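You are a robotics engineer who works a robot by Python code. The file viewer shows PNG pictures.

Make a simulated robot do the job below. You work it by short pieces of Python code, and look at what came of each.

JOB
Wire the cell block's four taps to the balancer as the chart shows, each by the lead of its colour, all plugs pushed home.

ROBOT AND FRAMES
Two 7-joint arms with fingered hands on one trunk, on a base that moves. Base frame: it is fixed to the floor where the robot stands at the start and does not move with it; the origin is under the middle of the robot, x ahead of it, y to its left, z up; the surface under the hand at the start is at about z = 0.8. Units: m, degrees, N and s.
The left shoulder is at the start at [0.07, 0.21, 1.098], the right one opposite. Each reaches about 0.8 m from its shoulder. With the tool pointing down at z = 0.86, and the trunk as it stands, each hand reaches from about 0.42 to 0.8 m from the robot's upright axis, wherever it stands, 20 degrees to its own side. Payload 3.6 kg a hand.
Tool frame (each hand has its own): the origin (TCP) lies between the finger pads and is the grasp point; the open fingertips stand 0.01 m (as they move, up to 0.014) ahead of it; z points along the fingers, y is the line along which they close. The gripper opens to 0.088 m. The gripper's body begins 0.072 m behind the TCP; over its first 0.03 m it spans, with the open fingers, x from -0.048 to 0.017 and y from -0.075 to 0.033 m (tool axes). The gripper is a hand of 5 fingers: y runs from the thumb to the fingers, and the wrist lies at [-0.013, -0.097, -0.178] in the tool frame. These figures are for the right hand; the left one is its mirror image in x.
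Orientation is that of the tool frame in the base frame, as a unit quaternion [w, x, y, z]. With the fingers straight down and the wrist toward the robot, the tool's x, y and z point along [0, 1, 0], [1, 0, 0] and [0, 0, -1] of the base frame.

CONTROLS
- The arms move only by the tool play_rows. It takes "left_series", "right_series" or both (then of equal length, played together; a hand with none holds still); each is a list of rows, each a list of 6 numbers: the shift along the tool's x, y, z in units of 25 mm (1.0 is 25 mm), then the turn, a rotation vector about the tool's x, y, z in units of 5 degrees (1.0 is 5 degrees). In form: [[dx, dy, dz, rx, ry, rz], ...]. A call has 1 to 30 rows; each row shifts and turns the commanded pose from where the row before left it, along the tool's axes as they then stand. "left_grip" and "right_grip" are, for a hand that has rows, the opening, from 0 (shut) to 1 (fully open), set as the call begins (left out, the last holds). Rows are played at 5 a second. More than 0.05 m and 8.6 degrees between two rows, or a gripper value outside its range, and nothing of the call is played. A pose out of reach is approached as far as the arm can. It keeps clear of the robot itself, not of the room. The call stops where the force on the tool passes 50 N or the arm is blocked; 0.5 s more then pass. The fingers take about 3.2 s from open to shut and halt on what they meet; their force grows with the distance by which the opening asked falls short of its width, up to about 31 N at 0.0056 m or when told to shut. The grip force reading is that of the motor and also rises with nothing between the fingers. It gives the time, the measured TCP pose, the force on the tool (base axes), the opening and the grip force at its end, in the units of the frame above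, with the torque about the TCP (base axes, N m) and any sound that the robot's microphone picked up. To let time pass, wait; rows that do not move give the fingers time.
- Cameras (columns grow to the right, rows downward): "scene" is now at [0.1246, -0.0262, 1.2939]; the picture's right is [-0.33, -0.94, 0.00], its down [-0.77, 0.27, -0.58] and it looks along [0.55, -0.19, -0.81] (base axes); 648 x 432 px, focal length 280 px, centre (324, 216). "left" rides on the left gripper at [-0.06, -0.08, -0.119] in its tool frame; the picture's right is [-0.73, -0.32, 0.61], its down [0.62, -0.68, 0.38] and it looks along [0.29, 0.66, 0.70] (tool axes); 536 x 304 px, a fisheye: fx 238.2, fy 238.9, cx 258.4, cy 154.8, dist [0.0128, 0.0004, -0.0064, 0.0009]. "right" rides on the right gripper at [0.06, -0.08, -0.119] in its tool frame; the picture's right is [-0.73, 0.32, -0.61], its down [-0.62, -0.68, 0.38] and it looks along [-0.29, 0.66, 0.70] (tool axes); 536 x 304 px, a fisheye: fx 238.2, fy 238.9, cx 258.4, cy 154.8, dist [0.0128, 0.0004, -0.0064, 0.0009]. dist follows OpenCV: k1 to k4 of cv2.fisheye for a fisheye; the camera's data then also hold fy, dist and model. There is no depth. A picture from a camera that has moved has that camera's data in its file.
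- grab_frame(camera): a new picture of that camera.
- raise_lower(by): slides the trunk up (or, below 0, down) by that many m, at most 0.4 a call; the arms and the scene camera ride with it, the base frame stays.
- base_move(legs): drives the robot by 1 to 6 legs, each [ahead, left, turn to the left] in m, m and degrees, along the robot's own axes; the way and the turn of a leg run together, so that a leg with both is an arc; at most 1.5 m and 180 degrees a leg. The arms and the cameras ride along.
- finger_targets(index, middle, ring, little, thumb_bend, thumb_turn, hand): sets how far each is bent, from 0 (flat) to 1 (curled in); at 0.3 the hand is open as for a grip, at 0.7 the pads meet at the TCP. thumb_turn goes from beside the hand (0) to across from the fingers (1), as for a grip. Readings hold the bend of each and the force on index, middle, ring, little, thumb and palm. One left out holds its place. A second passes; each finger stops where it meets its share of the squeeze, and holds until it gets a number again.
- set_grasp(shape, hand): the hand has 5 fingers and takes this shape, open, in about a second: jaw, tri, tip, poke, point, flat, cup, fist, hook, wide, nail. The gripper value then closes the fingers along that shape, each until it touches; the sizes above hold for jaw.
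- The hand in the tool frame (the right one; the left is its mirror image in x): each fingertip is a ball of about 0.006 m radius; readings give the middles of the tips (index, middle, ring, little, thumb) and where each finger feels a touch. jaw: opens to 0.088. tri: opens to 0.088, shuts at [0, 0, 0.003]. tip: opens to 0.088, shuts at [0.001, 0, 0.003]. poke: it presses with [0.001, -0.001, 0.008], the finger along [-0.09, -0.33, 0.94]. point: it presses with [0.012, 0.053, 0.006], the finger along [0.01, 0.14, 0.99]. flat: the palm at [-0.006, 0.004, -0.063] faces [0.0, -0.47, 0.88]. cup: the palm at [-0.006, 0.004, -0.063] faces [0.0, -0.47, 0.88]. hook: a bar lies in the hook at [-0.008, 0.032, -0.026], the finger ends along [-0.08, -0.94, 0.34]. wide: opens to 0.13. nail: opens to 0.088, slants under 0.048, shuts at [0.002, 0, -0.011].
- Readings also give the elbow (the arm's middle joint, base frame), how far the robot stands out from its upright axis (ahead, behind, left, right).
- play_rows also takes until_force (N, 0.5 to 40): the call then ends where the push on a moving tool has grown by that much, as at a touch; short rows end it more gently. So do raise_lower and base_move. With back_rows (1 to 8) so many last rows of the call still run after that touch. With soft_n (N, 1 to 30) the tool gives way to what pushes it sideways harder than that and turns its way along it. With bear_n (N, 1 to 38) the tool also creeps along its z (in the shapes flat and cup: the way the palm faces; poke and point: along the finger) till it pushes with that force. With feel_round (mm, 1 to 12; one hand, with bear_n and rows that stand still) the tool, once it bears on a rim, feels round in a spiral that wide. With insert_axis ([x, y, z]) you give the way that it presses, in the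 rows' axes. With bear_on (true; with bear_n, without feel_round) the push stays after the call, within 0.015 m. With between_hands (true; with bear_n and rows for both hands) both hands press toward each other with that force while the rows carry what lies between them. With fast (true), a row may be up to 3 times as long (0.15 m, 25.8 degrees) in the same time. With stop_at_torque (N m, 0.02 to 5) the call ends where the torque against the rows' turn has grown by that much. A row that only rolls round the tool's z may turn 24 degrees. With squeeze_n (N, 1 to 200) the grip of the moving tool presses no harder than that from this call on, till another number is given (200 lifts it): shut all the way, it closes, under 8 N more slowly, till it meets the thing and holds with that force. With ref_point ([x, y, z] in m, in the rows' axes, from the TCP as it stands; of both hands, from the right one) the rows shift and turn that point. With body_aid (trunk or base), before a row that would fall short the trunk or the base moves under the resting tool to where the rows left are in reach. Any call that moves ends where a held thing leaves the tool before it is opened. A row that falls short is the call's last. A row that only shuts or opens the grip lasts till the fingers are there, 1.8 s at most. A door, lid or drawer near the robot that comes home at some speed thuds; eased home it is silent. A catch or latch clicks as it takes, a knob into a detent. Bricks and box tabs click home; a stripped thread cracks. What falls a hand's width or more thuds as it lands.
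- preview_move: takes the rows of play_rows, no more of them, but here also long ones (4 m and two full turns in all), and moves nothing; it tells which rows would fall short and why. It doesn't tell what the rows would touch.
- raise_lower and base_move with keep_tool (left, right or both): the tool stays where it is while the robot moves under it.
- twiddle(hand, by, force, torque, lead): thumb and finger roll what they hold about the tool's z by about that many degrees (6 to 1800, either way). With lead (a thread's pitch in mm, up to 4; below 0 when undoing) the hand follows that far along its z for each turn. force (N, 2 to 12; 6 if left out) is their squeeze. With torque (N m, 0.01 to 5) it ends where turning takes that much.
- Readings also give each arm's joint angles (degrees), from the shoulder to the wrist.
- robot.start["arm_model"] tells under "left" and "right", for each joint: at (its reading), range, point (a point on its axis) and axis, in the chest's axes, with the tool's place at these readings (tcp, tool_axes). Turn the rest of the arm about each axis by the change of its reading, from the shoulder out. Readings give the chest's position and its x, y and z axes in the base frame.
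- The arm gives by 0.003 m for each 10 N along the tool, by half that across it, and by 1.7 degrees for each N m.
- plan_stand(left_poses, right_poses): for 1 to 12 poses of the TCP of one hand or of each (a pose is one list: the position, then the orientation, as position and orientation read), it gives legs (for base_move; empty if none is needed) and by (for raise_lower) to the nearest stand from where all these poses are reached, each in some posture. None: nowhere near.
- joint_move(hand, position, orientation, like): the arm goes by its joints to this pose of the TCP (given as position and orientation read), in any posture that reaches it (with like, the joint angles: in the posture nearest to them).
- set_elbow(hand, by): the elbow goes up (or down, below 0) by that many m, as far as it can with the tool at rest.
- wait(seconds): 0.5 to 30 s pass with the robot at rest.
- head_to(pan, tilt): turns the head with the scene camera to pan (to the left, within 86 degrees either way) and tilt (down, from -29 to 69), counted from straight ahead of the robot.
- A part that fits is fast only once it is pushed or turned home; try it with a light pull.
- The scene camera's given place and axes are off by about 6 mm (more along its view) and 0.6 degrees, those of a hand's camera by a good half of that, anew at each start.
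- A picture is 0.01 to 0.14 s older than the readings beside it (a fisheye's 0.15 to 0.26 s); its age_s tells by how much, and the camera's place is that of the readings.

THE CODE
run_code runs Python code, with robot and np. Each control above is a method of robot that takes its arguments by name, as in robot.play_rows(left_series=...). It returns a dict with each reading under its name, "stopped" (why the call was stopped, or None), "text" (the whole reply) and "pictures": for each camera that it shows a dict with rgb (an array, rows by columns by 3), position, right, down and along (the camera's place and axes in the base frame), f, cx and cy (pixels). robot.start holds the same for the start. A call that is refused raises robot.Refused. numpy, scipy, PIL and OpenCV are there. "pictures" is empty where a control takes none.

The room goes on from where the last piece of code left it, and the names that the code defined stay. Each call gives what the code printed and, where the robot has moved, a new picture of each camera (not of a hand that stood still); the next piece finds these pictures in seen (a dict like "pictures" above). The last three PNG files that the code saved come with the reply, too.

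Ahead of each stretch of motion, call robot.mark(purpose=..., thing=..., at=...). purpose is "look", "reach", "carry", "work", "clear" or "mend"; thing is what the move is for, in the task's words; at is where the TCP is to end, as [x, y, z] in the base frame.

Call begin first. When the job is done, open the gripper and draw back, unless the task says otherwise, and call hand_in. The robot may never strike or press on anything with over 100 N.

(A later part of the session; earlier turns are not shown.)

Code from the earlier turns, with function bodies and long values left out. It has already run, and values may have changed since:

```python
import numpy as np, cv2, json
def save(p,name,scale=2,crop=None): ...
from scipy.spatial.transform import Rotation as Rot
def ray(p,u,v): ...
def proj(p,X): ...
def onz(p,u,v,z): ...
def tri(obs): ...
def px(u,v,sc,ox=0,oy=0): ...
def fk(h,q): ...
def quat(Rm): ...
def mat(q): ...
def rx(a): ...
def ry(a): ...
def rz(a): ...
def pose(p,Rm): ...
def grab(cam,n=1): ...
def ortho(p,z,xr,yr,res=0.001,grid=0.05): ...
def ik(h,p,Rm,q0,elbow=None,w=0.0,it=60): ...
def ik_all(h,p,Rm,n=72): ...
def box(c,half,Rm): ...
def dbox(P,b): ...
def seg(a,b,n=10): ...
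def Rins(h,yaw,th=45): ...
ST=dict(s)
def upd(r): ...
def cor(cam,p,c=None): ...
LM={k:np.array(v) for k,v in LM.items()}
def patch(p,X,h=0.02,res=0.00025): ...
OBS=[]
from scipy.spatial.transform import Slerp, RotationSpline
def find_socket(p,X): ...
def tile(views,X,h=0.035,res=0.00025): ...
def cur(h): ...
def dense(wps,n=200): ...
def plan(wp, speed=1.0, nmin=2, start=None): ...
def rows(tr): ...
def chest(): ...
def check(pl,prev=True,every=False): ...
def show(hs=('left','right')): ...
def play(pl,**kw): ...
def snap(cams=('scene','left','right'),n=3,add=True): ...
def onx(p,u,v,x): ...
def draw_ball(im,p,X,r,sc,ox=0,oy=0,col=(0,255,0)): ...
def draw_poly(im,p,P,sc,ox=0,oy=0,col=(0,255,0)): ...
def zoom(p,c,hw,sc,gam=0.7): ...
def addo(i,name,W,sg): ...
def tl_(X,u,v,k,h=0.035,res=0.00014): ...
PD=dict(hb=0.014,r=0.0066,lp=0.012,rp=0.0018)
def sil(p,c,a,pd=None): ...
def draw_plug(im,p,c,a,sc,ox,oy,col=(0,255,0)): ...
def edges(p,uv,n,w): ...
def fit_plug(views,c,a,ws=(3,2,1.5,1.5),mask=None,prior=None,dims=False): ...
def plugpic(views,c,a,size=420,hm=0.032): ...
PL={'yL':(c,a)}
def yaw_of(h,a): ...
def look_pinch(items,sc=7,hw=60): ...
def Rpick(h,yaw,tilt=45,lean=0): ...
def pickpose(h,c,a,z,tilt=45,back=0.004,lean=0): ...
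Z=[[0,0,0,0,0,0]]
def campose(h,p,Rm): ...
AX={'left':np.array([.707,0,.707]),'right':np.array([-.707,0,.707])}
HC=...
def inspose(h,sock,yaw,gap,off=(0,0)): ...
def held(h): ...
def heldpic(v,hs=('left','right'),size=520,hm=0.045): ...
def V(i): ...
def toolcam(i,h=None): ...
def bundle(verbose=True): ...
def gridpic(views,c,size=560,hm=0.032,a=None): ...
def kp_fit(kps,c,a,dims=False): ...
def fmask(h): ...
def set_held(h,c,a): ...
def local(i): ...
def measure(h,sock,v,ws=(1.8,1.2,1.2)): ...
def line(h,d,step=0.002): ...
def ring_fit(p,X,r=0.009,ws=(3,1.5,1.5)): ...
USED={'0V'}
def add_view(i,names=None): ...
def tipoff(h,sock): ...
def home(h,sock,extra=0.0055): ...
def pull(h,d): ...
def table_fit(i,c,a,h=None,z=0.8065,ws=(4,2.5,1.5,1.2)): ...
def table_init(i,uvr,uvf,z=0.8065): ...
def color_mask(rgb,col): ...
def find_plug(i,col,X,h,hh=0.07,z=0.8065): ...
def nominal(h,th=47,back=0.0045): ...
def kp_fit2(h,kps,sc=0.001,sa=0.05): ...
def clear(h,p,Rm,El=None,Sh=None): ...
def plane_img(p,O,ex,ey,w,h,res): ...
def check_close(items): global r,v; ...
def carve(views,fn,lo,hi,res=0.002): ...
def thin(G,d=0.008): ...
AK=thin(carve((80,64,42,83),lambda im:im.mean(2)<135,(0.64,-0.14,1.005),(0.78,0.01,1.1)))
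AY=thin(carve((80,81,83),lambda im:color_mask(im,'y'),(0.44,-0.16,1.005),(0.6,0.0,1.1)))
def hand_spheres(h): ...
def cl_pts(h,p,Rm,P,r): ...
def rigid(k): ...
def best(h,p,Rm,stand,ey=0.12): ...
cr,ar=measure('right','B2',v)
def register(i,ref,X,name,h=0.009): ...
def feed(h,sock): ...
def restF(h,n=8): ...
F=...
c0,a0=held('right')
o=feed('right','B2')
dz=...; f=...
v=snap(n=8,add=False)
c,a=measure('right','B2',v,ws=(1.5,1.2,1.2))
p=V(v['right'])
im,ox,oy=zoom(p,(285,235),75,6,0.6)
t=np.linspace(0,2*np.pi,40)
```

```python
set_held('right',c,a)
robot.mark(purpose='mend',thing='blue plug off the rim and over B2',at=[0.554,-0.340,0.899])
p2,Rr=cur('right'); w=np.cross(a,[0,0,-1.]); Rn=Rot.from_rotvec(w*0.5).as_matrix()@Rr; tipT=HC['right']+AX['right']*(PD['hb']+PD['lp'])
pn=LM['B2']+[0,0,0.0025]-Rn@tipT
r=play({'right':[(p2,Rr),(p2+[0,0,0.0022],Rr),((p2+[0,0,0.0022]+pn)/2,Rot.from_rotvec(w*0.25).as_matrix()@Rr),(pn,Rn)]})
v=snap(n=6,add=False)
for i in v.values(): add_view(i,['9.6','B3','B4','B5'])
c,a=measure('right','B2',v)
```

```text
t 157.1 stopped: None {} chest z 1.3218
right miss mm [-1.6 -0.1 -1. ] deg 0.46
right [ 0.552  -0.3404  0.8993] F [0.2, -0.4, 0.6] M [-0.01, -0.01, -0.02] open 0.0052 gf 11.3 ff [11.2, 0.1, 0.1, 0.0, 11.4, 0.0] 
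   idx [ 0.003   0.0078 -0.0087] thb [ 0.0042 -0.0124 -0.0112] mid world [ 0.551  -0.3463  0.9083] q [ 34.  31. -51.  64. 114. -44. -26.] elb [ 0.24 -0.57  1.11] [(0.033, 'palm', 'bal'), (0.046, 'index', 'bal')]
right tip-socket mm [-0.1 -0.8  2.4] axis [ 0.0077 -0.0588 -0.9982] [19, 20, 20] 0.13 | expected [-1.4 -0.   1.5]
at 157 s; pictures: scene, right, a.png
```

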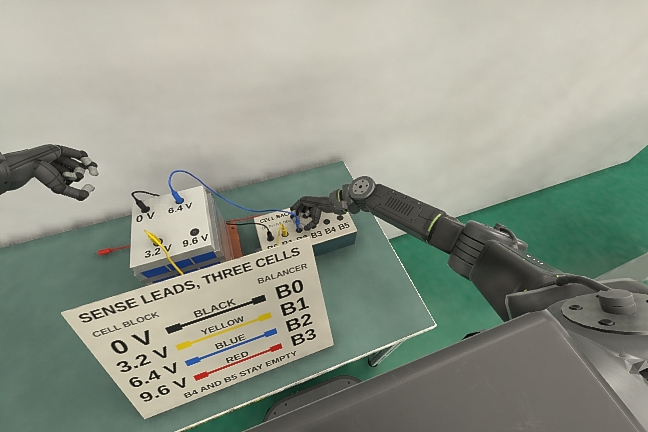

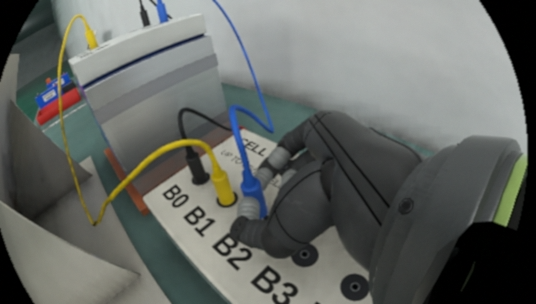

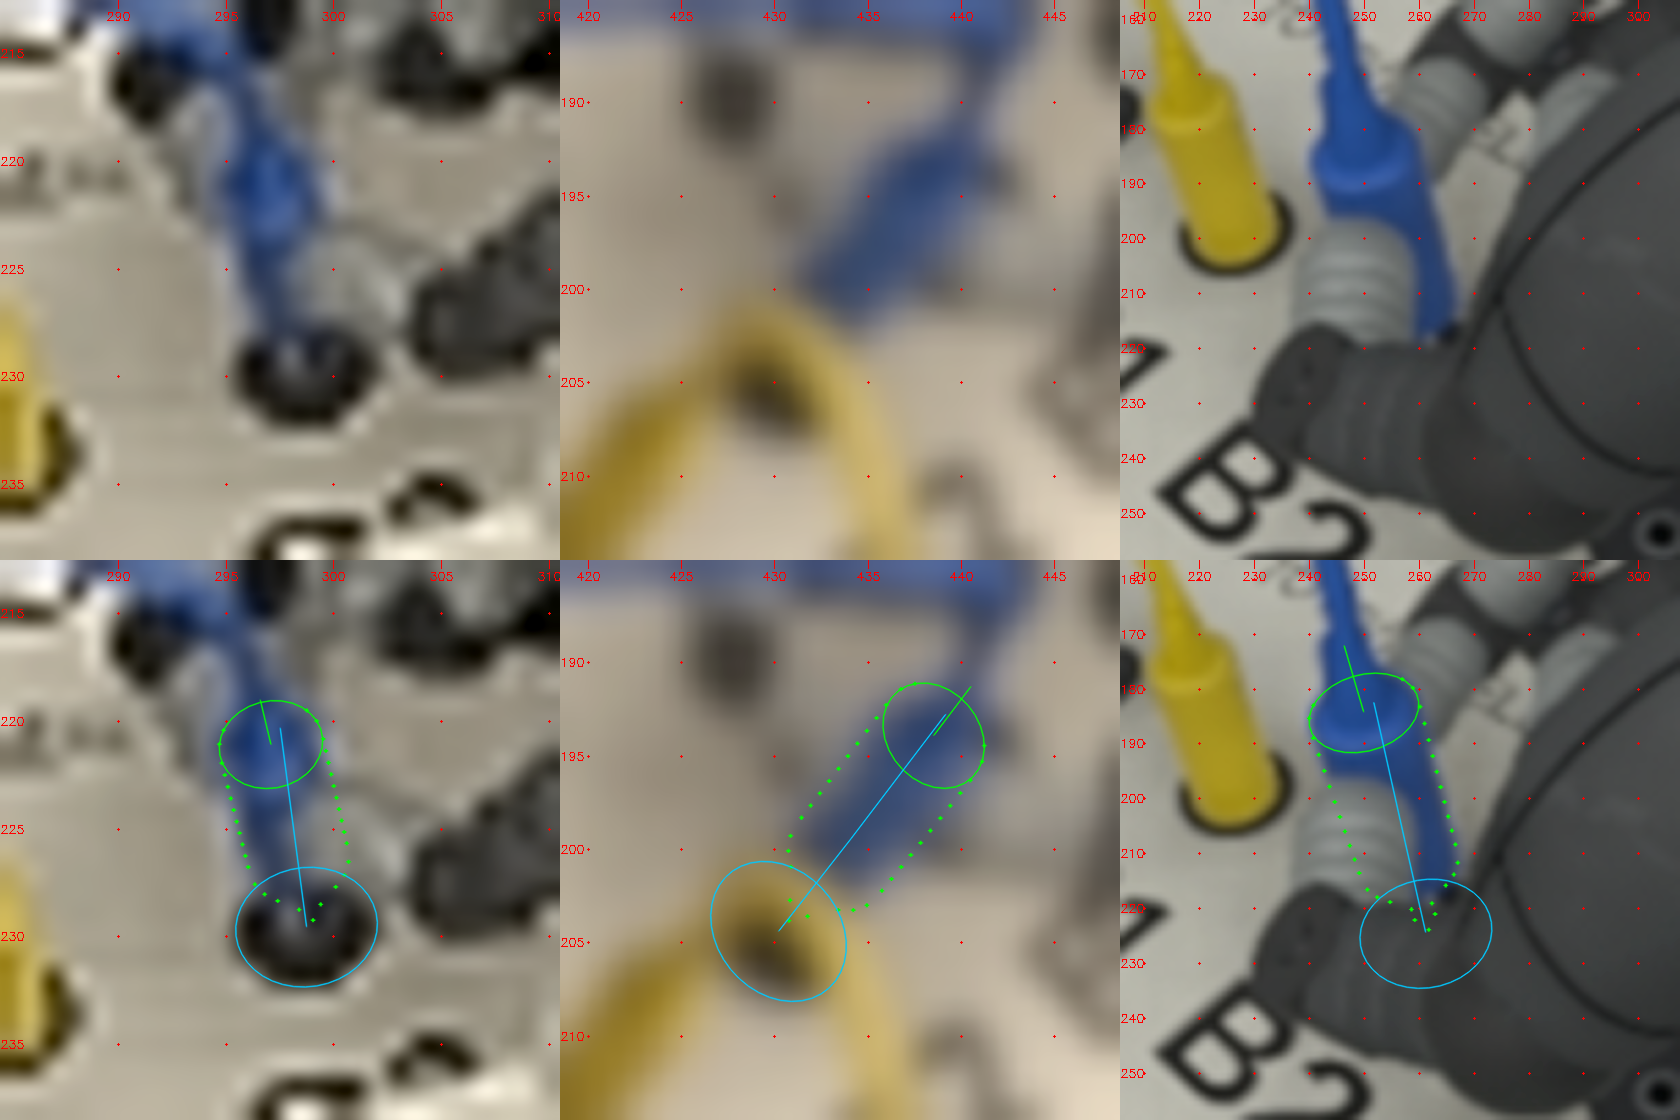

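```python
c0,a0=held('right'); set_held('right',c*0.75+c0*0.25,a*0.75+a0*0.25)
robot.mark(purpose='work',thing='blue plug into B2',at=[0.553,-0.341,0.883])
o=feed('right','B2')
if o[2]<-0.003:
    r=play(line('right',[0,-0.0012,-(PD['lp']+o[2]+0.005)],0.002),until_force=20,squeeze_n=25); print(r.get('right_touch'),tipoff('right','B2'))
v=snap(n=3,add=False)
for i in v.values(): add_view(i,['9.6','B3','B4','B5'])
c,a=measure('right','B2',v,ws=(2,1.5,1.2))
```

```text
t 159.2 stopped: stopped in row 7 (right hand): the force on the tool changed by as much as was asked; the commanded pose now lies on the row's line, as far along as the tool got {'stopped in row 7 (right hand)': "the force on the tool changed by as much as was asked; the commanded pose now lies on the row's line, as far along as the tool got"} chest z 1.3217
right miss mm [ 0.3 -0.3  1.5] deg 0.28
right [ 0.5527 -0.3401  0.8921] F [-2.4, 0.0, -1.5] M [0.01, 0.05, -0.03] open 0.0049 gf 22.4 ff [19.3, 0.0, 0.1, 0.1, 20.7, 0.0] 
   idx [ 0.0032  0.0083 -0.0103] thb [ 0.0035 -0.0122 -0.0109] mid world [ 0.5522 -0.3465  0.9014] q [ 34.  30. -51.  62. 114. -44. -27.] elb [ 0.23 -0.57  1.1 ] [(0.026, 'palm', 'bal'), (0.039, 'index', 'bal')]
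tip now [ 0.2 -0.4 -5. ]
t 161.1 stopped: None {'heard': 'snap'} chest z 1.3228
right miss mm [1.7 0.6 5.3] deg 0.42
right [ 0.5544 -0.3407  0.8839] F [-1.0, 1.2, 9.5] M [-0.05, 0.06, 0.0] open 0.0041 gf 25.6 ff [23.5, 0.1, 0.0, 0.1, 25.2, 0.0] 
   idx [ 0.0035  0.0072 -0.0097] thb [ 0.004  -0.0119 -0.0112] mid world [ 0.5534 -0.3469  0.8933] q [ 34.  28. -50.  59. 115. -45. -30.] elb [ 0.24 -0.56  1.1 ] [(0.017, 'palm', 'bal'), (0.031, 'index', 'bal')]
[[0.0018, 0.0041, -0.0085], None, None, None, [0.0023, -0.0081, -0.0069]] [ 0.002  -0.0009 -0.0132]
right tip-socket mm [  0.6   0.9 -14.2] axis [ 0.0055 -0.0084 -0.9999] [19, 22, 17] 0.32 | expected [  2.   -0.9 -13.2]
at 161 s; pictures: scene, right, a.png
```

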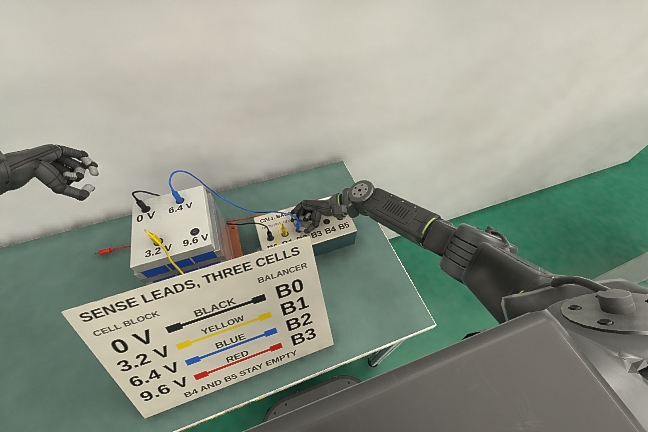

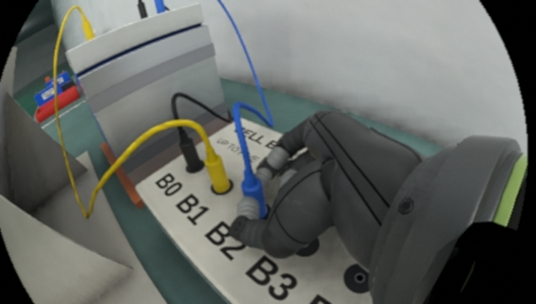

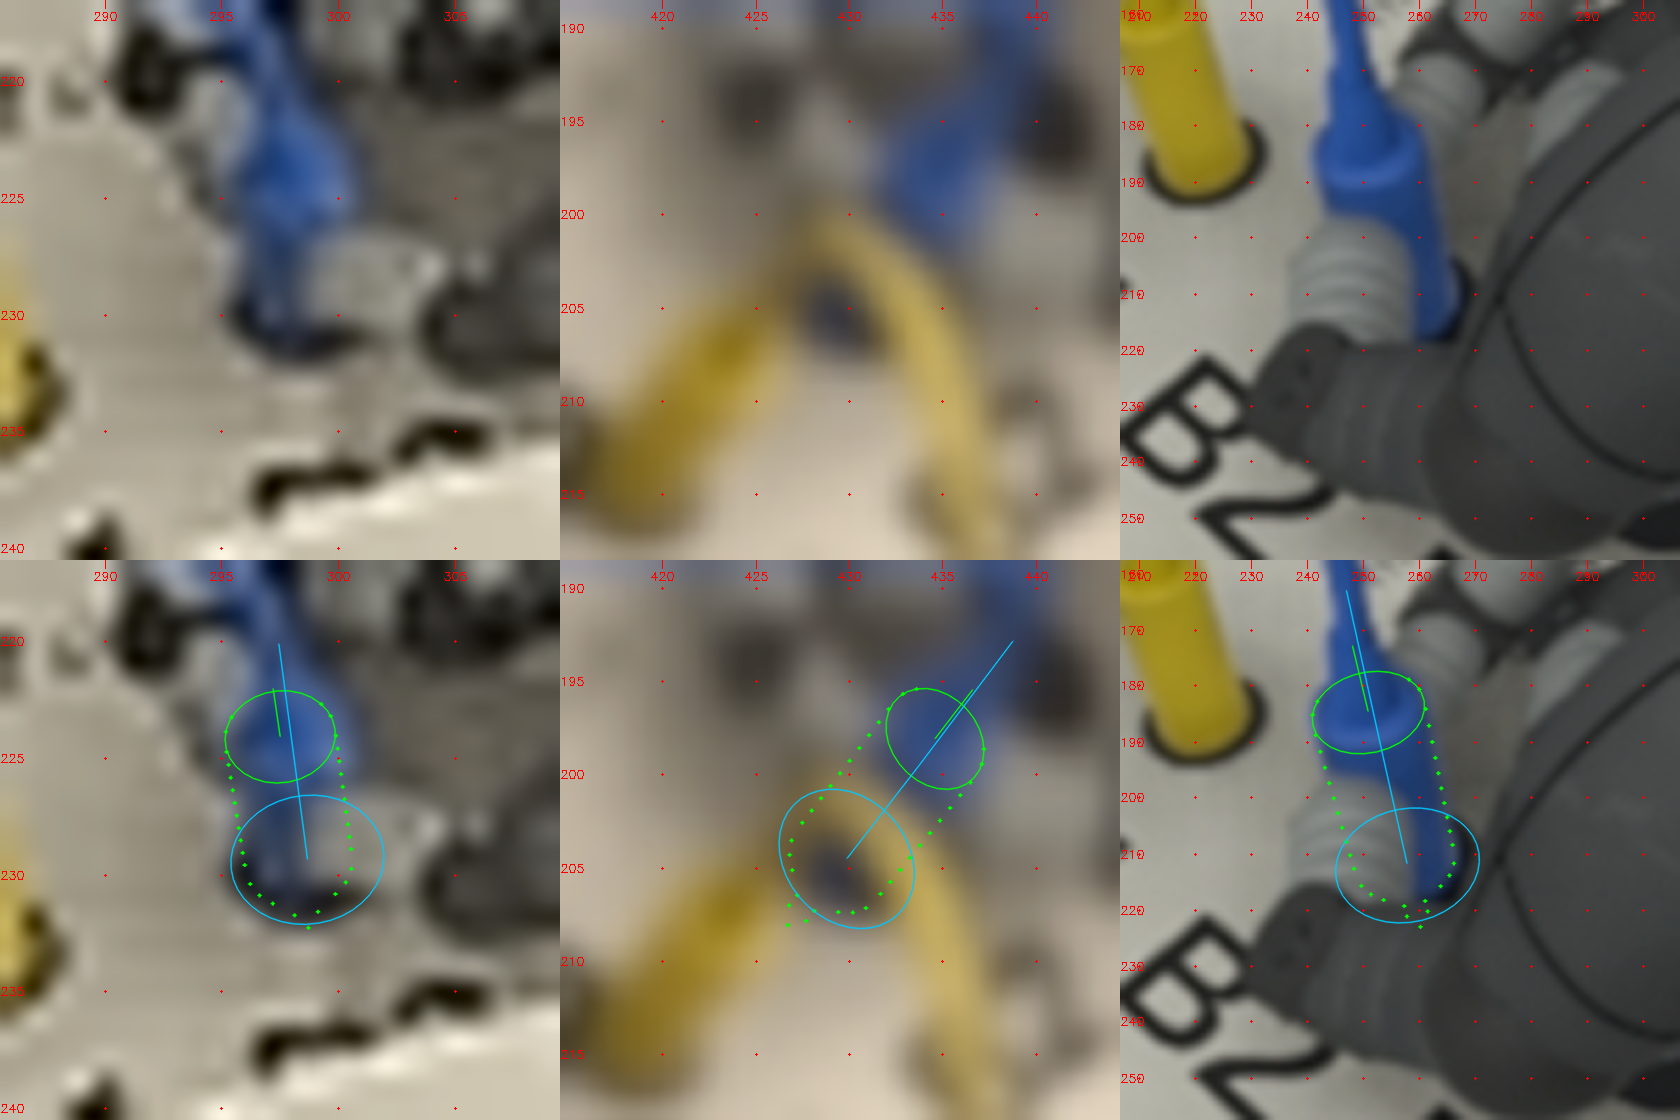

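```python
def pull(h,d):
    z0=cur(h)[0][2]; pl=line(h,[0,0,d],0.0025); pl[h]+=[pl[h][-1]]*3; r=play(pl); dz=cur(h)[0][2]-z0; print('rose mm',round(dz*1000,1)); return (r[h+'_mean force'][2]*2+r[h+'_contact_force'][2])/3,dz
f,dz=pull('right',0.0064); USED.add('B2')
if f<-0.9 and dz<0.0045:
    robot.mark(purpose='clear',thing='blue plug in B2',at=[0.57,-0.53,0.99])
    r=upd(robot.play_rows(right_series=Z,right_grip=0.022/0.088))
    p2,Rr=cur('right'); u=rz(20)@[0,-1,0]
    r=play(plan({'right':[(p2+0.025*u+[0,0,0.016],Rr),([0.575,-0.53,0.99],Rpick('right',-8,-5,8))]},speed=0.8))
    v=snap(n=3)
T=toolcam(14); print('IP cap',onx(T,*px(703,727,3),0.008),'IP outer',onx(T,*px(683,755,3),0.008),'thumb back',onx(T,*px(752,786,3),0.002),onx(T,*px(850,780,3),0.0))
print('bal back wall foot',onz(V(48),*px(20,735,3),0.8),onz(V(48),*px(240,908,3),0.8),'top',onz(V(8),*px(475,617,3),0.8725),onz(V(8),*px(188,372,3),0.8725))
G=thin(carve((v['scene'],v['left'],v['right']),lambda im:color_mask(im,'b')|((im[...,2].astype(int)-im[...,0]>25)&(im[...,2].astype(int)-im[...,1]>12)),(0.55,-0.36,0.8),(0.84,-0.165,1.1),0.003),0.015); print(G.round(3).tolist())
```

```text
t 162.3 stopped: None {'left_mean force': [-0.33, 0.35, -0.11], 'right_mean force': [-2.76, 1.09, -2.7]} chest z 1.3217
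right miss mm [-0.3 -0.7 -6.2] deg 0.32
right [ 0.5541 -0.3414  0.8841] F [-2.7, 0.3, -2.8] M [0.02, 0.02, -0.06] open 0.0028 gf 25.0 ff [21.5, 0.0, 0.1, 0.0, 25.0, 0.0] 
   idx [ 0.0029  0.0085 -0.0091] thb [ 0.0033 -0.0118 -0.0116] mid world [ 0.5539 -0.3477  0.893 ] q [ 34.  29. -50.  60. 115. -45. -30.] elb [ 0.24 -0.56  1.1 ] [(0.018, 'palm', 'bal'), (0.031, 'index', 'bal')]
rose mm 0.2
t 167.3 stopped: None {} chest z 1.3216
right miss mm [ 1.7 -0.1  1.8] deg 0.17
right [ 0.5767 -0.5301  0.9918] F [0.3, -0.1, 0.2] M [-0.04, 0.01, -0.02] open 0.0227 gf 0.0 ff [0.1, 0.1, 0.1, 0.1, 0.1, 0.0] 
   idx [ 0.0018  0.018  -0.0102] thb [ 0.0019 -0.0174 -0.0109] mid world [ 0.5786 -0.5294  1.0023] q [ 56.  54. -68.  91.  54. -59.  44.] elb [ 0.23 -0.66  1.22] [(0.146, 'index', 'bal'), (0.166, 'cam', 'chart')]
view 119 scene ['9.6', 'B3', 'B4', 'B5']
view 120 left ['9.6', 'B4', 'B5']
view 121 right ['B3', 'B4', 'B5']
IP cap [ 0.008  -0.0411 -0.0208] IP outer [ 0.008  -0.0463 -0.0181] thumb back [ 0.002  -0.0498 -0.0323] [ 0.     -0.0491 -0.052 ]
bal back wall foot [ 0.6306 -0.4121  0.8   ] [ 0.6247 -0.4825  0.8   ] top [ 0.6211 -0.5044  0.8725] [ 0.6448 -0.2471  0.8725]
[[0.553, -0.352, 0.887], [0.553, -0.348, 0.898], [0.552, -0.346, 0.907], [0.55, -0.339, 0.898], [0.638, -0.283, 0.883], [0.645, -0.282, 0.874], [0.657, -0.269, 0.861], [0.669, -0.263, 0.85], [0.679, -0.257, 0.843], [0.688, -0.251, 0.84], [0.688, -0.246, 0.848], [0.753, -0.174, 0.872], [0.76, -0.171, 0.863]]
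at 167 s; pictures: scene, right
```

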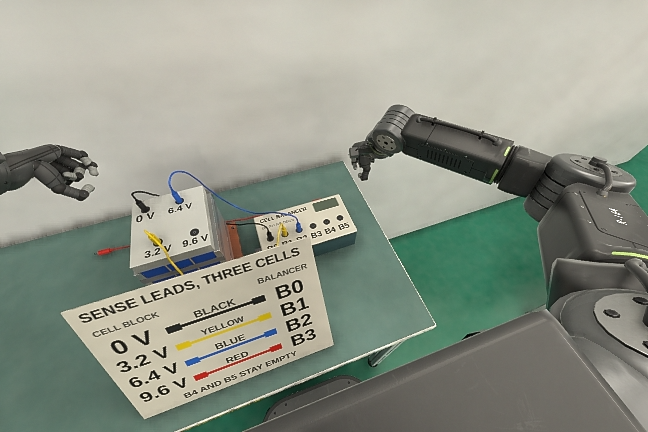

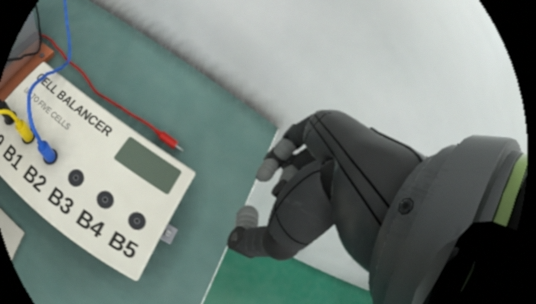

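```python
robot.mark(purpose='reach',thing='red lead, both plugs',at=[0.676,-0.457,0.80])
r=upd(robot.base_move(legs=[[0.104,0.08,0]])); print(r['stopped'],r['robot x, y, heading'])
r=upd(robot.raise_lower(by=-0.08)); print(r['stopped']); show()
v=snap(n=3)
PL['rR']=find_plug(v['right'],'r',PL['rR'][0],'right',0.04)
cL,aL=PL['rL']; cR,aR=PL['rR']
pl=plan({'left':[([0.75,0.16,0.99],Rpick('left',-9,10)),pickpose('left',cL,aL,0.845,46,0.005)],'right':[pickpose('right',cR+[0.008,0,0],aR,0.88,-3,-0.003,9),pickpose('right',cR+[0.004,0,0],aR,0.845,0,-0.003,9)]},speed=0.8)
check(pl)
```

```text
None [0.1449, -0.1302, -5.6]
None
left [0.7219 0.0495 1.0824] F [-0.8, 0.2, 0.7] M [0.0, -0.01, -0.02] open 0.0239 gf 0.1 ff [0.0, 0.0, 0.0, 0.0, 0.0, 0.0] 
   idx [-0.0019  0.0177 -0.0114] thb [-0.0011 -0.0179 -0.0115] mid world [0.7226 0.0539 1.093 ] q [ 92.  69. -95. 103.  94. -40.  38.] elb [0.4  0.33 1.25] [(0.109, 'index', 'wall'), (0.123, 'palm', 'wall')]
right [ 0.6864 -0.4606  0.9108] F [0.5, -0.4, 0.4] M [-0.03, 0.0, -0.02] open 0.0227 gf 0.0 ff [0.1, 0.0, 0.1, 0.0, 0.0, 0.0] 
   idx [ 0.0018  0.018  -0.0102] thb [ 0.0019 -0.0174 -0.0109] mid world [ 0.6883 -0.46    0.9213] q [ 56.  54. -68.  91.  54. -59.  44.] elb [ 0.34 -0.59  1.14] [(0.094, 'index', 'wall'), (0.104, 'palm', 'wall')]
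view 122 scene ['9.6', 'B3', 'B4', 'B5']
view 123 left ['9.6', 'B4', 'B5']
view 124 right []
fit [ 0.6718 -0.453   0.8065] [-0.1405 -0.9901 -0.0033] [31] 0.12
left 18 rows; end q [  73.   41. -117.   80.   18.  -67.   63.] elbow [0.49 0.23 1.16] err 0.0000 [((0.021, 18), ('fore', 'block')), ((0.021, 18), ('wrist', 'block')), ((0.025, 18), ('cam', 'block')), ((0.053, 18), ('index', 'table'))]
right 18 rows; end q [ 51.  48. -72.  85.  45. -55.  47.] elbow [ 0.35 -0.58  1.11] err 0.0000 [((0.041, 18), ('palm', 'bal')), ((0.046, 18), ('wrist', 'bal')), ((0.055, 18), ('index', 'table')), ((0.078, 18), ('cam', 'bal'))]
every row is in reach
at 171 s; pictures: scene, right, left
```

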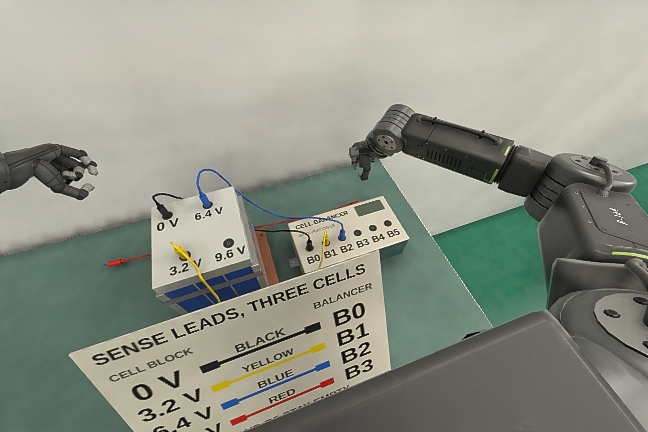

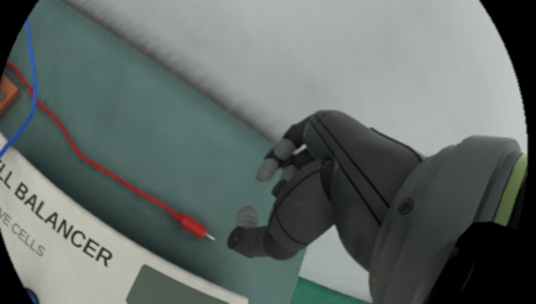

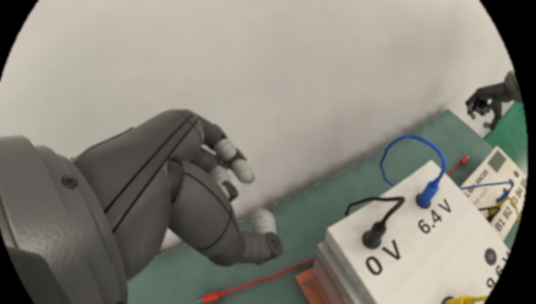

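```python
r=play(pl)
v=snap(('left','right'),add=False)
PL['rR']=table_fit(v['right'],*PL['rR'],'right',ws=(3,2,1.5,1.2)); PL['rL']=table_fit(v['left'],*PL['rL'],'left',ws=(3,2,1.5,1.2))
save(np.hstack([plugpic([V(v['left'])],*PL['rL']),plugpic([V(v['right'])],*PL['rR'])]),'b.png',1)
if np.linalg.norm(PL['rR'][0]-cR)<0.004:
    A=pickpose('right',PL['rR'][0]+[0.0025,0,0],aR,0.809,0,-0.003,9)
    r=play(plan({'right':[(A[0]+[0,0,0.016],A[1]),A]},speed=0.2),until_force=3); print(r.get('right_touch'))
    v=look_pinch((('right','rR'),),6)
```

```text
t 175.7 stopped: None {} chest z 1.2413
left miss mm [ 1.4 -0.4 -2.7] deg 0.13
right miss mm [ 0.2 -0.4 -0.9] deg 0.32
left [0.7639 0.179  0.8352] F [0.0, 0.6, -0.5] M [-0.02, -0.04, 0.01] open 0.0239 gf 0.0 ff [0.1, 0.1, 0.0, 0.0, 0.1, 0.0] 
   idx [-0.0019  0.0177 -0.0114] thb [-0.0011 -0.0179 -0.0115] mid world [0.7625 0.1698 0.8421] q [  72.   42. -115.   80.   16.  -68.   62.] elb [0.48 0.23 1.16] [(0.021, 'fore', 'block'), (0.021, 'wrist', 'block')]
right [ 0.6747 -0.4576  0.8334] F [0.6, -0.2, -1.0] M [-0.01, -0.01, 0.02] open 0.0227 gf 0.2 ff [0.0, 0.0, 0.0, 0.0, 0.1, 0.0] 
   idx [ 0.0018  0.018  -0.0102] thb [ 0.0019 -0.0174 -0.0109] mid world [ 0.6769 -0.456   0.8438] q [ 51.  49. -72.  86.  45. -55.  46.] elb [ 0.35 -0.58  1.11] [(0.041, 'palm', 'bal'), (0.046, 'wrist', 'bal')]
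fit [ 0.672  -0.4544  0.8065] [-0.1447 -0.9895 -0.0006] [22] 0.1
fit [0.7607 0.1749 0.8065] [ 0.1693  0.9854 -0.0162] [30] 0.08
t 177.9 stopped: None {} chest z 1.2413
right miss mm [-0.5  0.8 -0.3] deg 0.44
right [ 0.6727 -0.4579  0.798 ] F [1.1, 0.1, 1.6] M [-0.02, -0.02, 0.02] open 0.0226 gf 0.1 ff [0.9, 0.0, 0.1, 0.0, 0.1, 0.0] 
   idx [ 0.002   0.0169 -0.01  ] thb [ 0.0019 -0.0174 -0.0109] mid world [ 0.6744 -0.4562  0.8084] q [ 48.  46. -72.  80.  43. -51.  47.] elb [ 0.35 -0.56  1.09] [(0.011, 'wrist', 'bal'), (0.018, 'index', 'table')]
[[0.004, 0.0199, -0.0055], None, None, None, None]
at 178 s; pictures: scene, right, left, b.png, a.png
```

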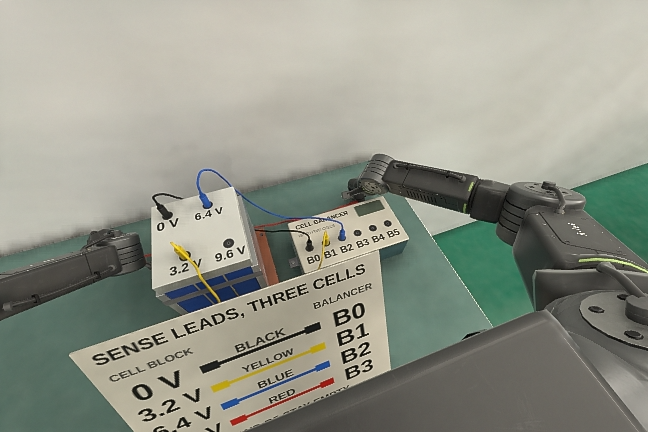

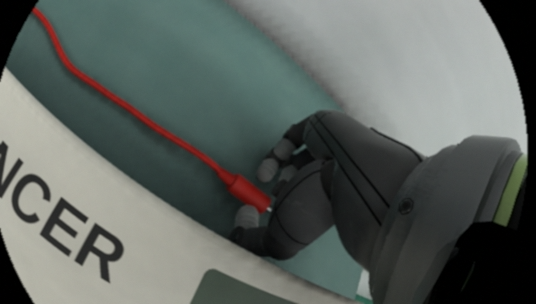

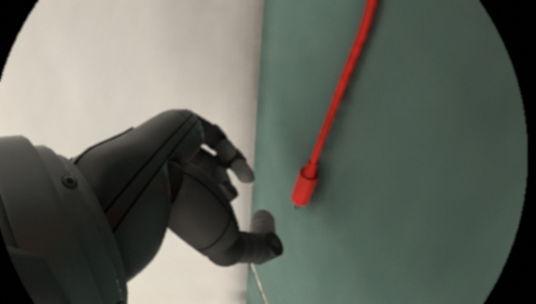

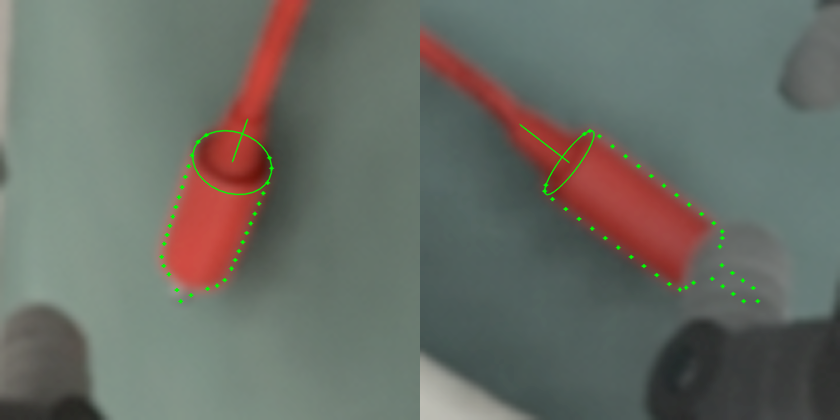

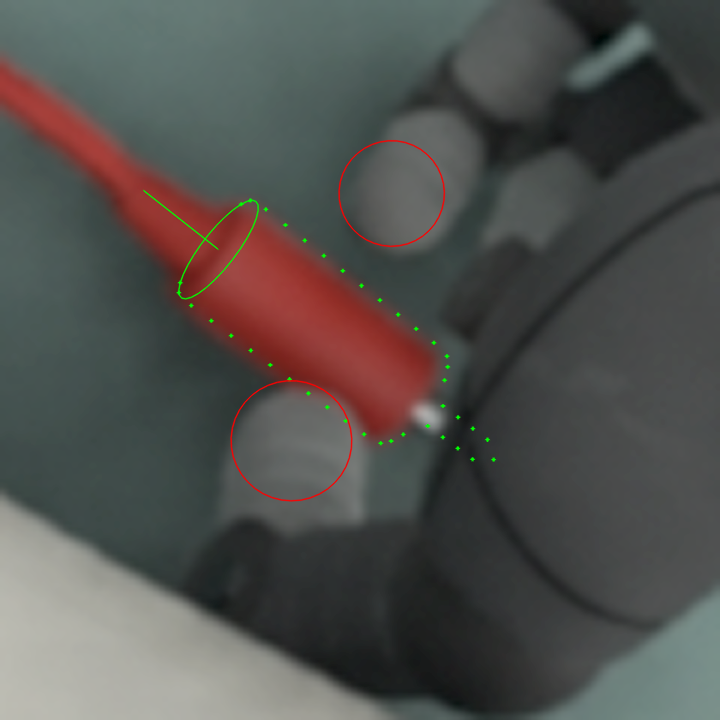

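```python
r=upd(robot.play_rows(right_series=Z,right_grip=0,squeeze_n=10)); show(['right'])
if ST['right_opening']>0.004:
    a1=rz(0)@[0,-1,0]; c1=np.array([0.772,-0.447,0.8065]); A=pickpose('right',c1,a1,0.8088,0,-0.003,6); p2,Rr=cur('right')
    robot.mark(purpose='carry',thing='red lead, right plug, out from behind the balancer',at=[float(x) for x in A[0]])
    sl=Slerp([0,1],Rot.from_matrix([Rr,A[1]]))
    r=play(plan({'right':[(p2+(A[0]-p2)*0.12+[0,0,0.007],sl(0.12).as_matrix()),(p2+(A[0]-p2)*0.85+[0,0,0.007],sl(0.85).as_matrix()),A]},speed=0.45))
    robot.mark(purpose='reach',thing='red lead, slanted pinch on both plugs',at=[0.772,-0.45,0.80])
    r=upd(robot.play_rows(right_series=Z,right_grip=0.024/0.088))
    v=snap(('left','right'),add=False)
    PL['rR']=table_fit(v['right'],c1,a1,'right',ws=(5,3,2,1.5,1.2)); PL['rL']=table_fit(v['left'],*PL['rL'],'left',ws=(3,2,1.5,1.2))
    save(np.hstack([plugpic([V(v['left'])],*PL['rL']),plugpic([V(v['right'])],*PL['rR'])]),'b.png',1)
```

```text
right [ 0.6726 -0.458   0.7976] F [0.2, -0.9, -0.8] M [0.01, -0.03, -0.03] open 0.0063 gf 9.9 ff [9.0, 0.0, 0.0, 0.0, 9.3, 0.1] 
   idx [ 0.0035  0.0079 -0.0108] thb [ 0.0023 -0.012  -0.0116] mid world [ 0.6728 -0.4551  0.809 ] q [ 48.  46. -72.  80.  43. -51.  47.] elb [ 0.35 -0.56  1.09] [(0.011, 'wrist', 'bal'), (0.018, 'index', 'table')]
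t 182.6 stopped: None {} chest z 1.2417
right miss mm [0.5 0.2 2.2] deg 0.36
right [ 0.7724 -0.4512  0.8003] F [-0.3, 0.3, 0.1] M [0.01, 0.01, 0.0] open 0.0061 gf 10.3 ff [8.8, 0.0, 0.0, 0.0, 8.8, 0.0] 
   idx [ 0.0041  0.008  -0.0097] thb [ 0.0023 -0.012  -0.0116] mid world [ 0.7715 -0.448   0.8111] q [ 56.  29. -72.  47.  59. -40.  17.] elb [ 0.42 -0.5   1.09] [(0.011, 'index', 'wall'), (0.022, 'palm', 'wall')]
fit [ 0.7689 -0.4474  0.8065] [ 0.2403 -0.9671 -0.0833] [30] 0.17
fit [0.7604 0.1755 0.8065] [ 0.1651  0.9862 -0.0076] [30] 0.12
at 184 s; pictures: scene, right, b.png
```

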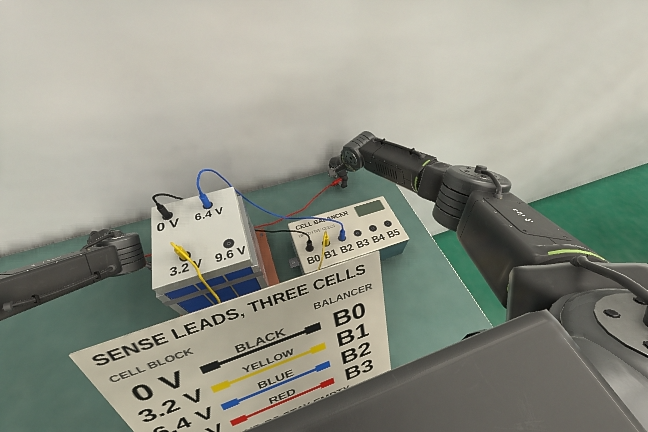

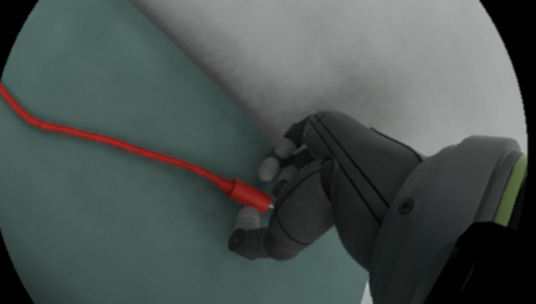

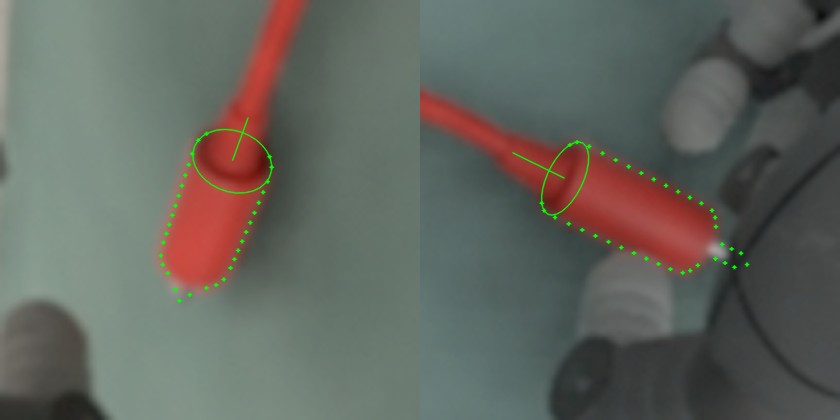

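```python
cL,aL=PL['rL']; cR,aR=PL['rR']; aR=np.r_[aR[:2],0]/np.linalg.norm(aR[:2]); aL=np.r_[aL[:2],0]; a5=rz(5)@[0,-1,0]; gR=cR-0.005*aR
pl=plan({'left':[pickpose('left',cL,aL,0.838,46,0.005),pickpose('left',cL,aL,0.826,46,0.005),pickpose('left',cL,aL,0.813,46,0.005)],
 'right':[pickpose('right',cR,rz(2)@[0,-1,0],0.813,8,-0.001,5),pickpose('right',gR,a5,0.813,28,-0.002,3),pickpose('right',gR,a5,0.8125,45,0,1)]},speed=0.7)
check(pl,prev=False); r=play(pl)
v=snap(('left','right'),add=False)
PL['rR']=table_fit(v['right'],cR,aR,'right',ws=(4,2.5,1.5,1.2)); PL['rL']=table_fit(v['left'],*PL['rL'],'left',ws=(3,2,1.5,1.2))
save(np.hstack([plugpic([V(v['left'])],*PL['rL']),plugpic([V(v['right'])],*PL['rR'])]),'b.png',1)
```

```text
left 13 rows; end q [  69.   39. -116.   75.   14.  -63.   64.] elbow [0.48 0.22 1.14] err 0.0000 [((0.021, 0), ('fore', 'block')), ((0.021, 0), ('wrist', 'block')), ((0.021, 13), ('index', 'table')), ((0.025, 0), ('cam', 'block'))]
right 13 rows; end q [ 57.  21. -90.  54.   8. -60.  43.] elbow [ 0.43 -0.45  1.08] err 0.0000 [((0.01, 0), ('index', 'wall')), ((0.014, 13), ('cam', 'bal')), ((0.02, 13), ('index', 'table')), ((0.022, 0), ('palm', 'wall'))]
t 187.5 stopped: None {} chest z 1.2421
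left miss mm [-2.2  1.3  1.8] deg 0.08
right miss mm [-1.1 -0.9 -1.9] deg 0.40
left [0.7596 0.1804 0.8077] F [0.0, 0.1, -0.5] M [0.01, 0.04, -0.04] open 0.0239 gf 0.1 ff [0.1, 0.1, 0.0, 0.0, 0.0, 0.0] 
   idx [-0.0019  0.0177 -0.0114] thb [-0.0011 -0.0179 -0.0115] mid world [0.758  0.1713 0.8146] q [  68.   40. -115.   76.   13.  -64.   64.] elb [0.48 0.22 1.14] [(0.022, 'index', 'table'), (0.025, 'fore', 'block')]
right [ 0.7682 -0.4519  0.804 ] F [0.3, -0.9, 0.9] M [-0.03, -0.01, -0.02] open 0.0246 gf 0.2 ff [0.1, 0.0, 0.1, 0.0, 0.0, 0.0] 
   idx [ 0.002   0.0185 -0.0109] thb [ 0.0012 -0.0192 -0.0121] mid world [ 0.7671 -0.4427  0.811 ] q [ 57.  21. -89.  55.   7. -60.  43.] elb [ 0.43 -0.46  1.08] [(0.013, 'cam', 'bal'), (0.018, 'index', 'table')]
fit [ 0.7702 -0.4501  0.8064] [ 0.2327 -0.9725  0.0025] [26] 0.15
fit [0.7613 0.1766 0.8064] [0.1499 0.9887 0.0002] [27] 0.05
at 188 s; pictures: scene, right, left, b.png
```

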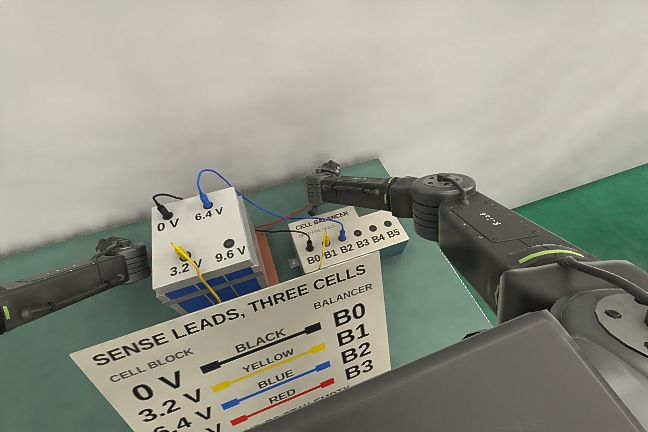

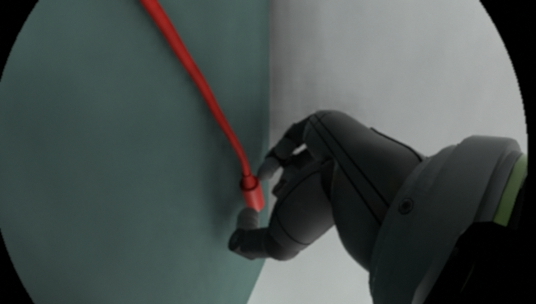

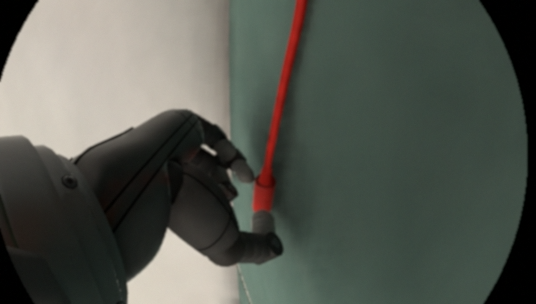

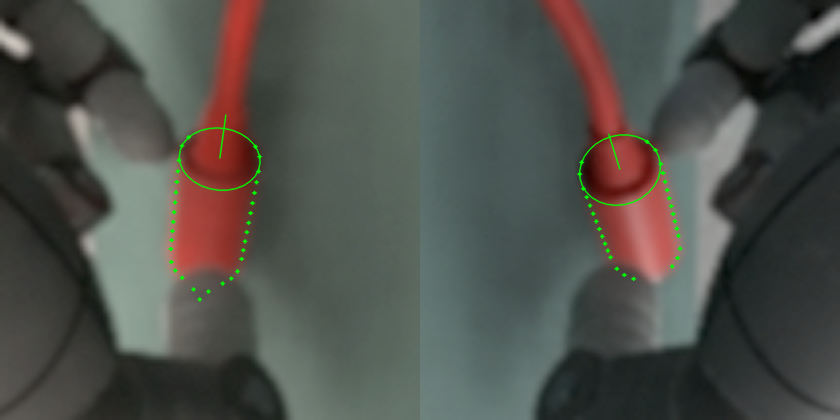

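```python
cL=(cL+PL['rL'][0])/2; cR=(cR+PL['rR'][0])/2; gR=cR-0.005*aR
r=play(plan({'left':[pickpose('left',cL,aL,0.808,47,0.005)],'right':[pickpose('right',gR,rz(6)@[0,-1,0],0.808,47,0,0)]},speed=0.2),until_force=5)
r=upd(robot.play_rows(left_series=Z,right_series=Z,left_grip=0,right_grip=0,squeeze_n=10)); show()
v=look_pinch((('left',None),('right',None)),5)
nominal('left',47,0.006);nominal('right',47,0.006)
AB=thin(carve((122,123,119),lambda im:color_mask(im,'b'),(0.64,-0.2,1.04),(0.8,-0.05,1.15)),0.012); print('blue arch top',AB[np.argmax(AB[:,2])],AB[np.argmax(AB[:,0])])
C,Rc=chest(); stand=(C[0],C[1],-5.6,C[2])
for yaw in range(-80,-25,10):
    A=inspose('left','9.6',yaw,-0.015); o=best('left',*A,stand)
    print(yaw,'3.2 %.3f 6.4 %.3f 0V %.3f | archY %.3f archK %.3f archB %.3f'%(cl_pts('left',*A,rigid('3.2'),0.006),cl_pts('left',*A,rigid('6.4'),0.006),cl_pts('left',*A,rigid('0V'),0.006),cl_pts('left',*A,AY,0.002),cl_pts('left',*A,AK,0.002),cl_pts('left',*A,AB,0.002)),len(o),max(o,key=lambda x:x[1])[2].round() if o else None)
```

```text
t 189.1 stopped: None {} chest z 1.2421
left miss mm [ 1.1 -1.1 -0.6] deg 0.20
right miss mm [ 0.6 -0.6 -0.2] deg 0.23
left [0.7634 0.1787 0.8005] F [-0.2, 0.7, -0.4] M [0.04, -0.02, 0.0] open 0.0239 gf 0.0 ff [0.0, 0.1, 0.0, 0.0, 0.1, 0.0] 
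   idx [-0.0019  0.0177 -0.0114] thb [-0.0011 -0.0179 -0.0115] mid world [0.7617 0.1695 0.8072] q [  68.   38. -117.   74.   14.  -64.   66.] elb [0.49 0.22 1.13] [(0.015, 'index', 'table'), (0.019, 'cam', 'table')]
right [ 0.7709 -0.4532  0.8015] F [-0.7, -0.5, 0.0] M [-0.01, 0.0, 0.02] open 0.0246 gf 0.0 ff [0.0, 0.1, 0.0, 0.1, 0.0, 0.0] 
   idx [ 0.002   0.0185 -0.0109] thb [ 0.0012 -0.0192 -0.0121] mid world [ 0.7696 -0.4438  0.8081] q [ 56.  21. -90.  54.   4. -60.  45.] elb [ 0.43 -0.45  1.08] [(0.013, 'cam', 'bal'), (0.016, 'index', 'table')]
left [0.7634 0.1784 0.8008] F [0.3, -0.9, 0.9] M [-0.01, -0.01, 0.0] open 0.0087 gf 4.1 ff [4.9, 0.0, 0.1, 0.1, 3.9, 0.1] 
   idx [-0.0029  0.008  -0.0102] thb [-0.0022 -0.0127 -0.0123] mid world [0.7594 0.169  0.8066] q [  68.   38. -117.   74.   14.  -64.   66.] elb [0.49 0.21 1.14] [(0.015, 'index', 'table'), (0.019, 'cam', 'table')]
right [ 0.7708 -0.4535  0.8015] F [0.2, 0.3, 1.8] M [-0.02, 0.02, -0.01] open 0.0088 gf 10.0 ff [8.0, 0.1, 0.1, 0.0, 8.0, 0.1] 
   idx [ 0.0026  0.0097 -0.0098] thb [ 0.0013 -0.012  -0.0116] mid world [ 0.7687 -0.4445  0.8073] q [ 56.  21. -90.  54.   4. -60.  45.] elb [ 0.43 -0.45  1.08] [(0.013, 'cam', 'bal'), (0.016, 'index', 'table')]
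blue arch top [ 0.6719 -0.1049  1.0637] [ 0.7209 -0.1149  1.0413]
-80 3.2 0.015 6.4 0.006 0V 0.019 | archY 0.010 archK 0.002 archB 0.008 5 [  83.   40. -102.   90.  148.  -61.  -34.]
-70 3.2 0.011 6.4 0.009 0V 0.023 | archY 0.005 archK 0.012 archB 0.012 6 [ 74.  46. -90.  97. 136. -55. -22.]
-60 3.2 0.009 6.4 0.016 0V 0.034 | archY -0.001 archK 0.016 archB 0.019 7 [ 73.  51. -90. 104. 132. -45. -13.]
-50 3.2 0.008 6.4 0.027 0V 0.042 | archY -0.005 archK 0.020 archB 0.030 8 [ 58.  54. -73. 111. 113. -42.   5.]
-40 3.2 0.010 6.4 0.038 0V 0.047 | archY -0.008 archK 0.025 archB 0.041 8 [ 32.  48. -42. 118.  88. -52.  24.]
-30 3.2 0.007 6.4 0.046 0V 0.051 | archY -0.013 archK 0.032 archB 0.048 7 [ 27.  49. -40. 124.  74. -48.  39.]
at 191 s; pictures: scene, right, left, a.png
```

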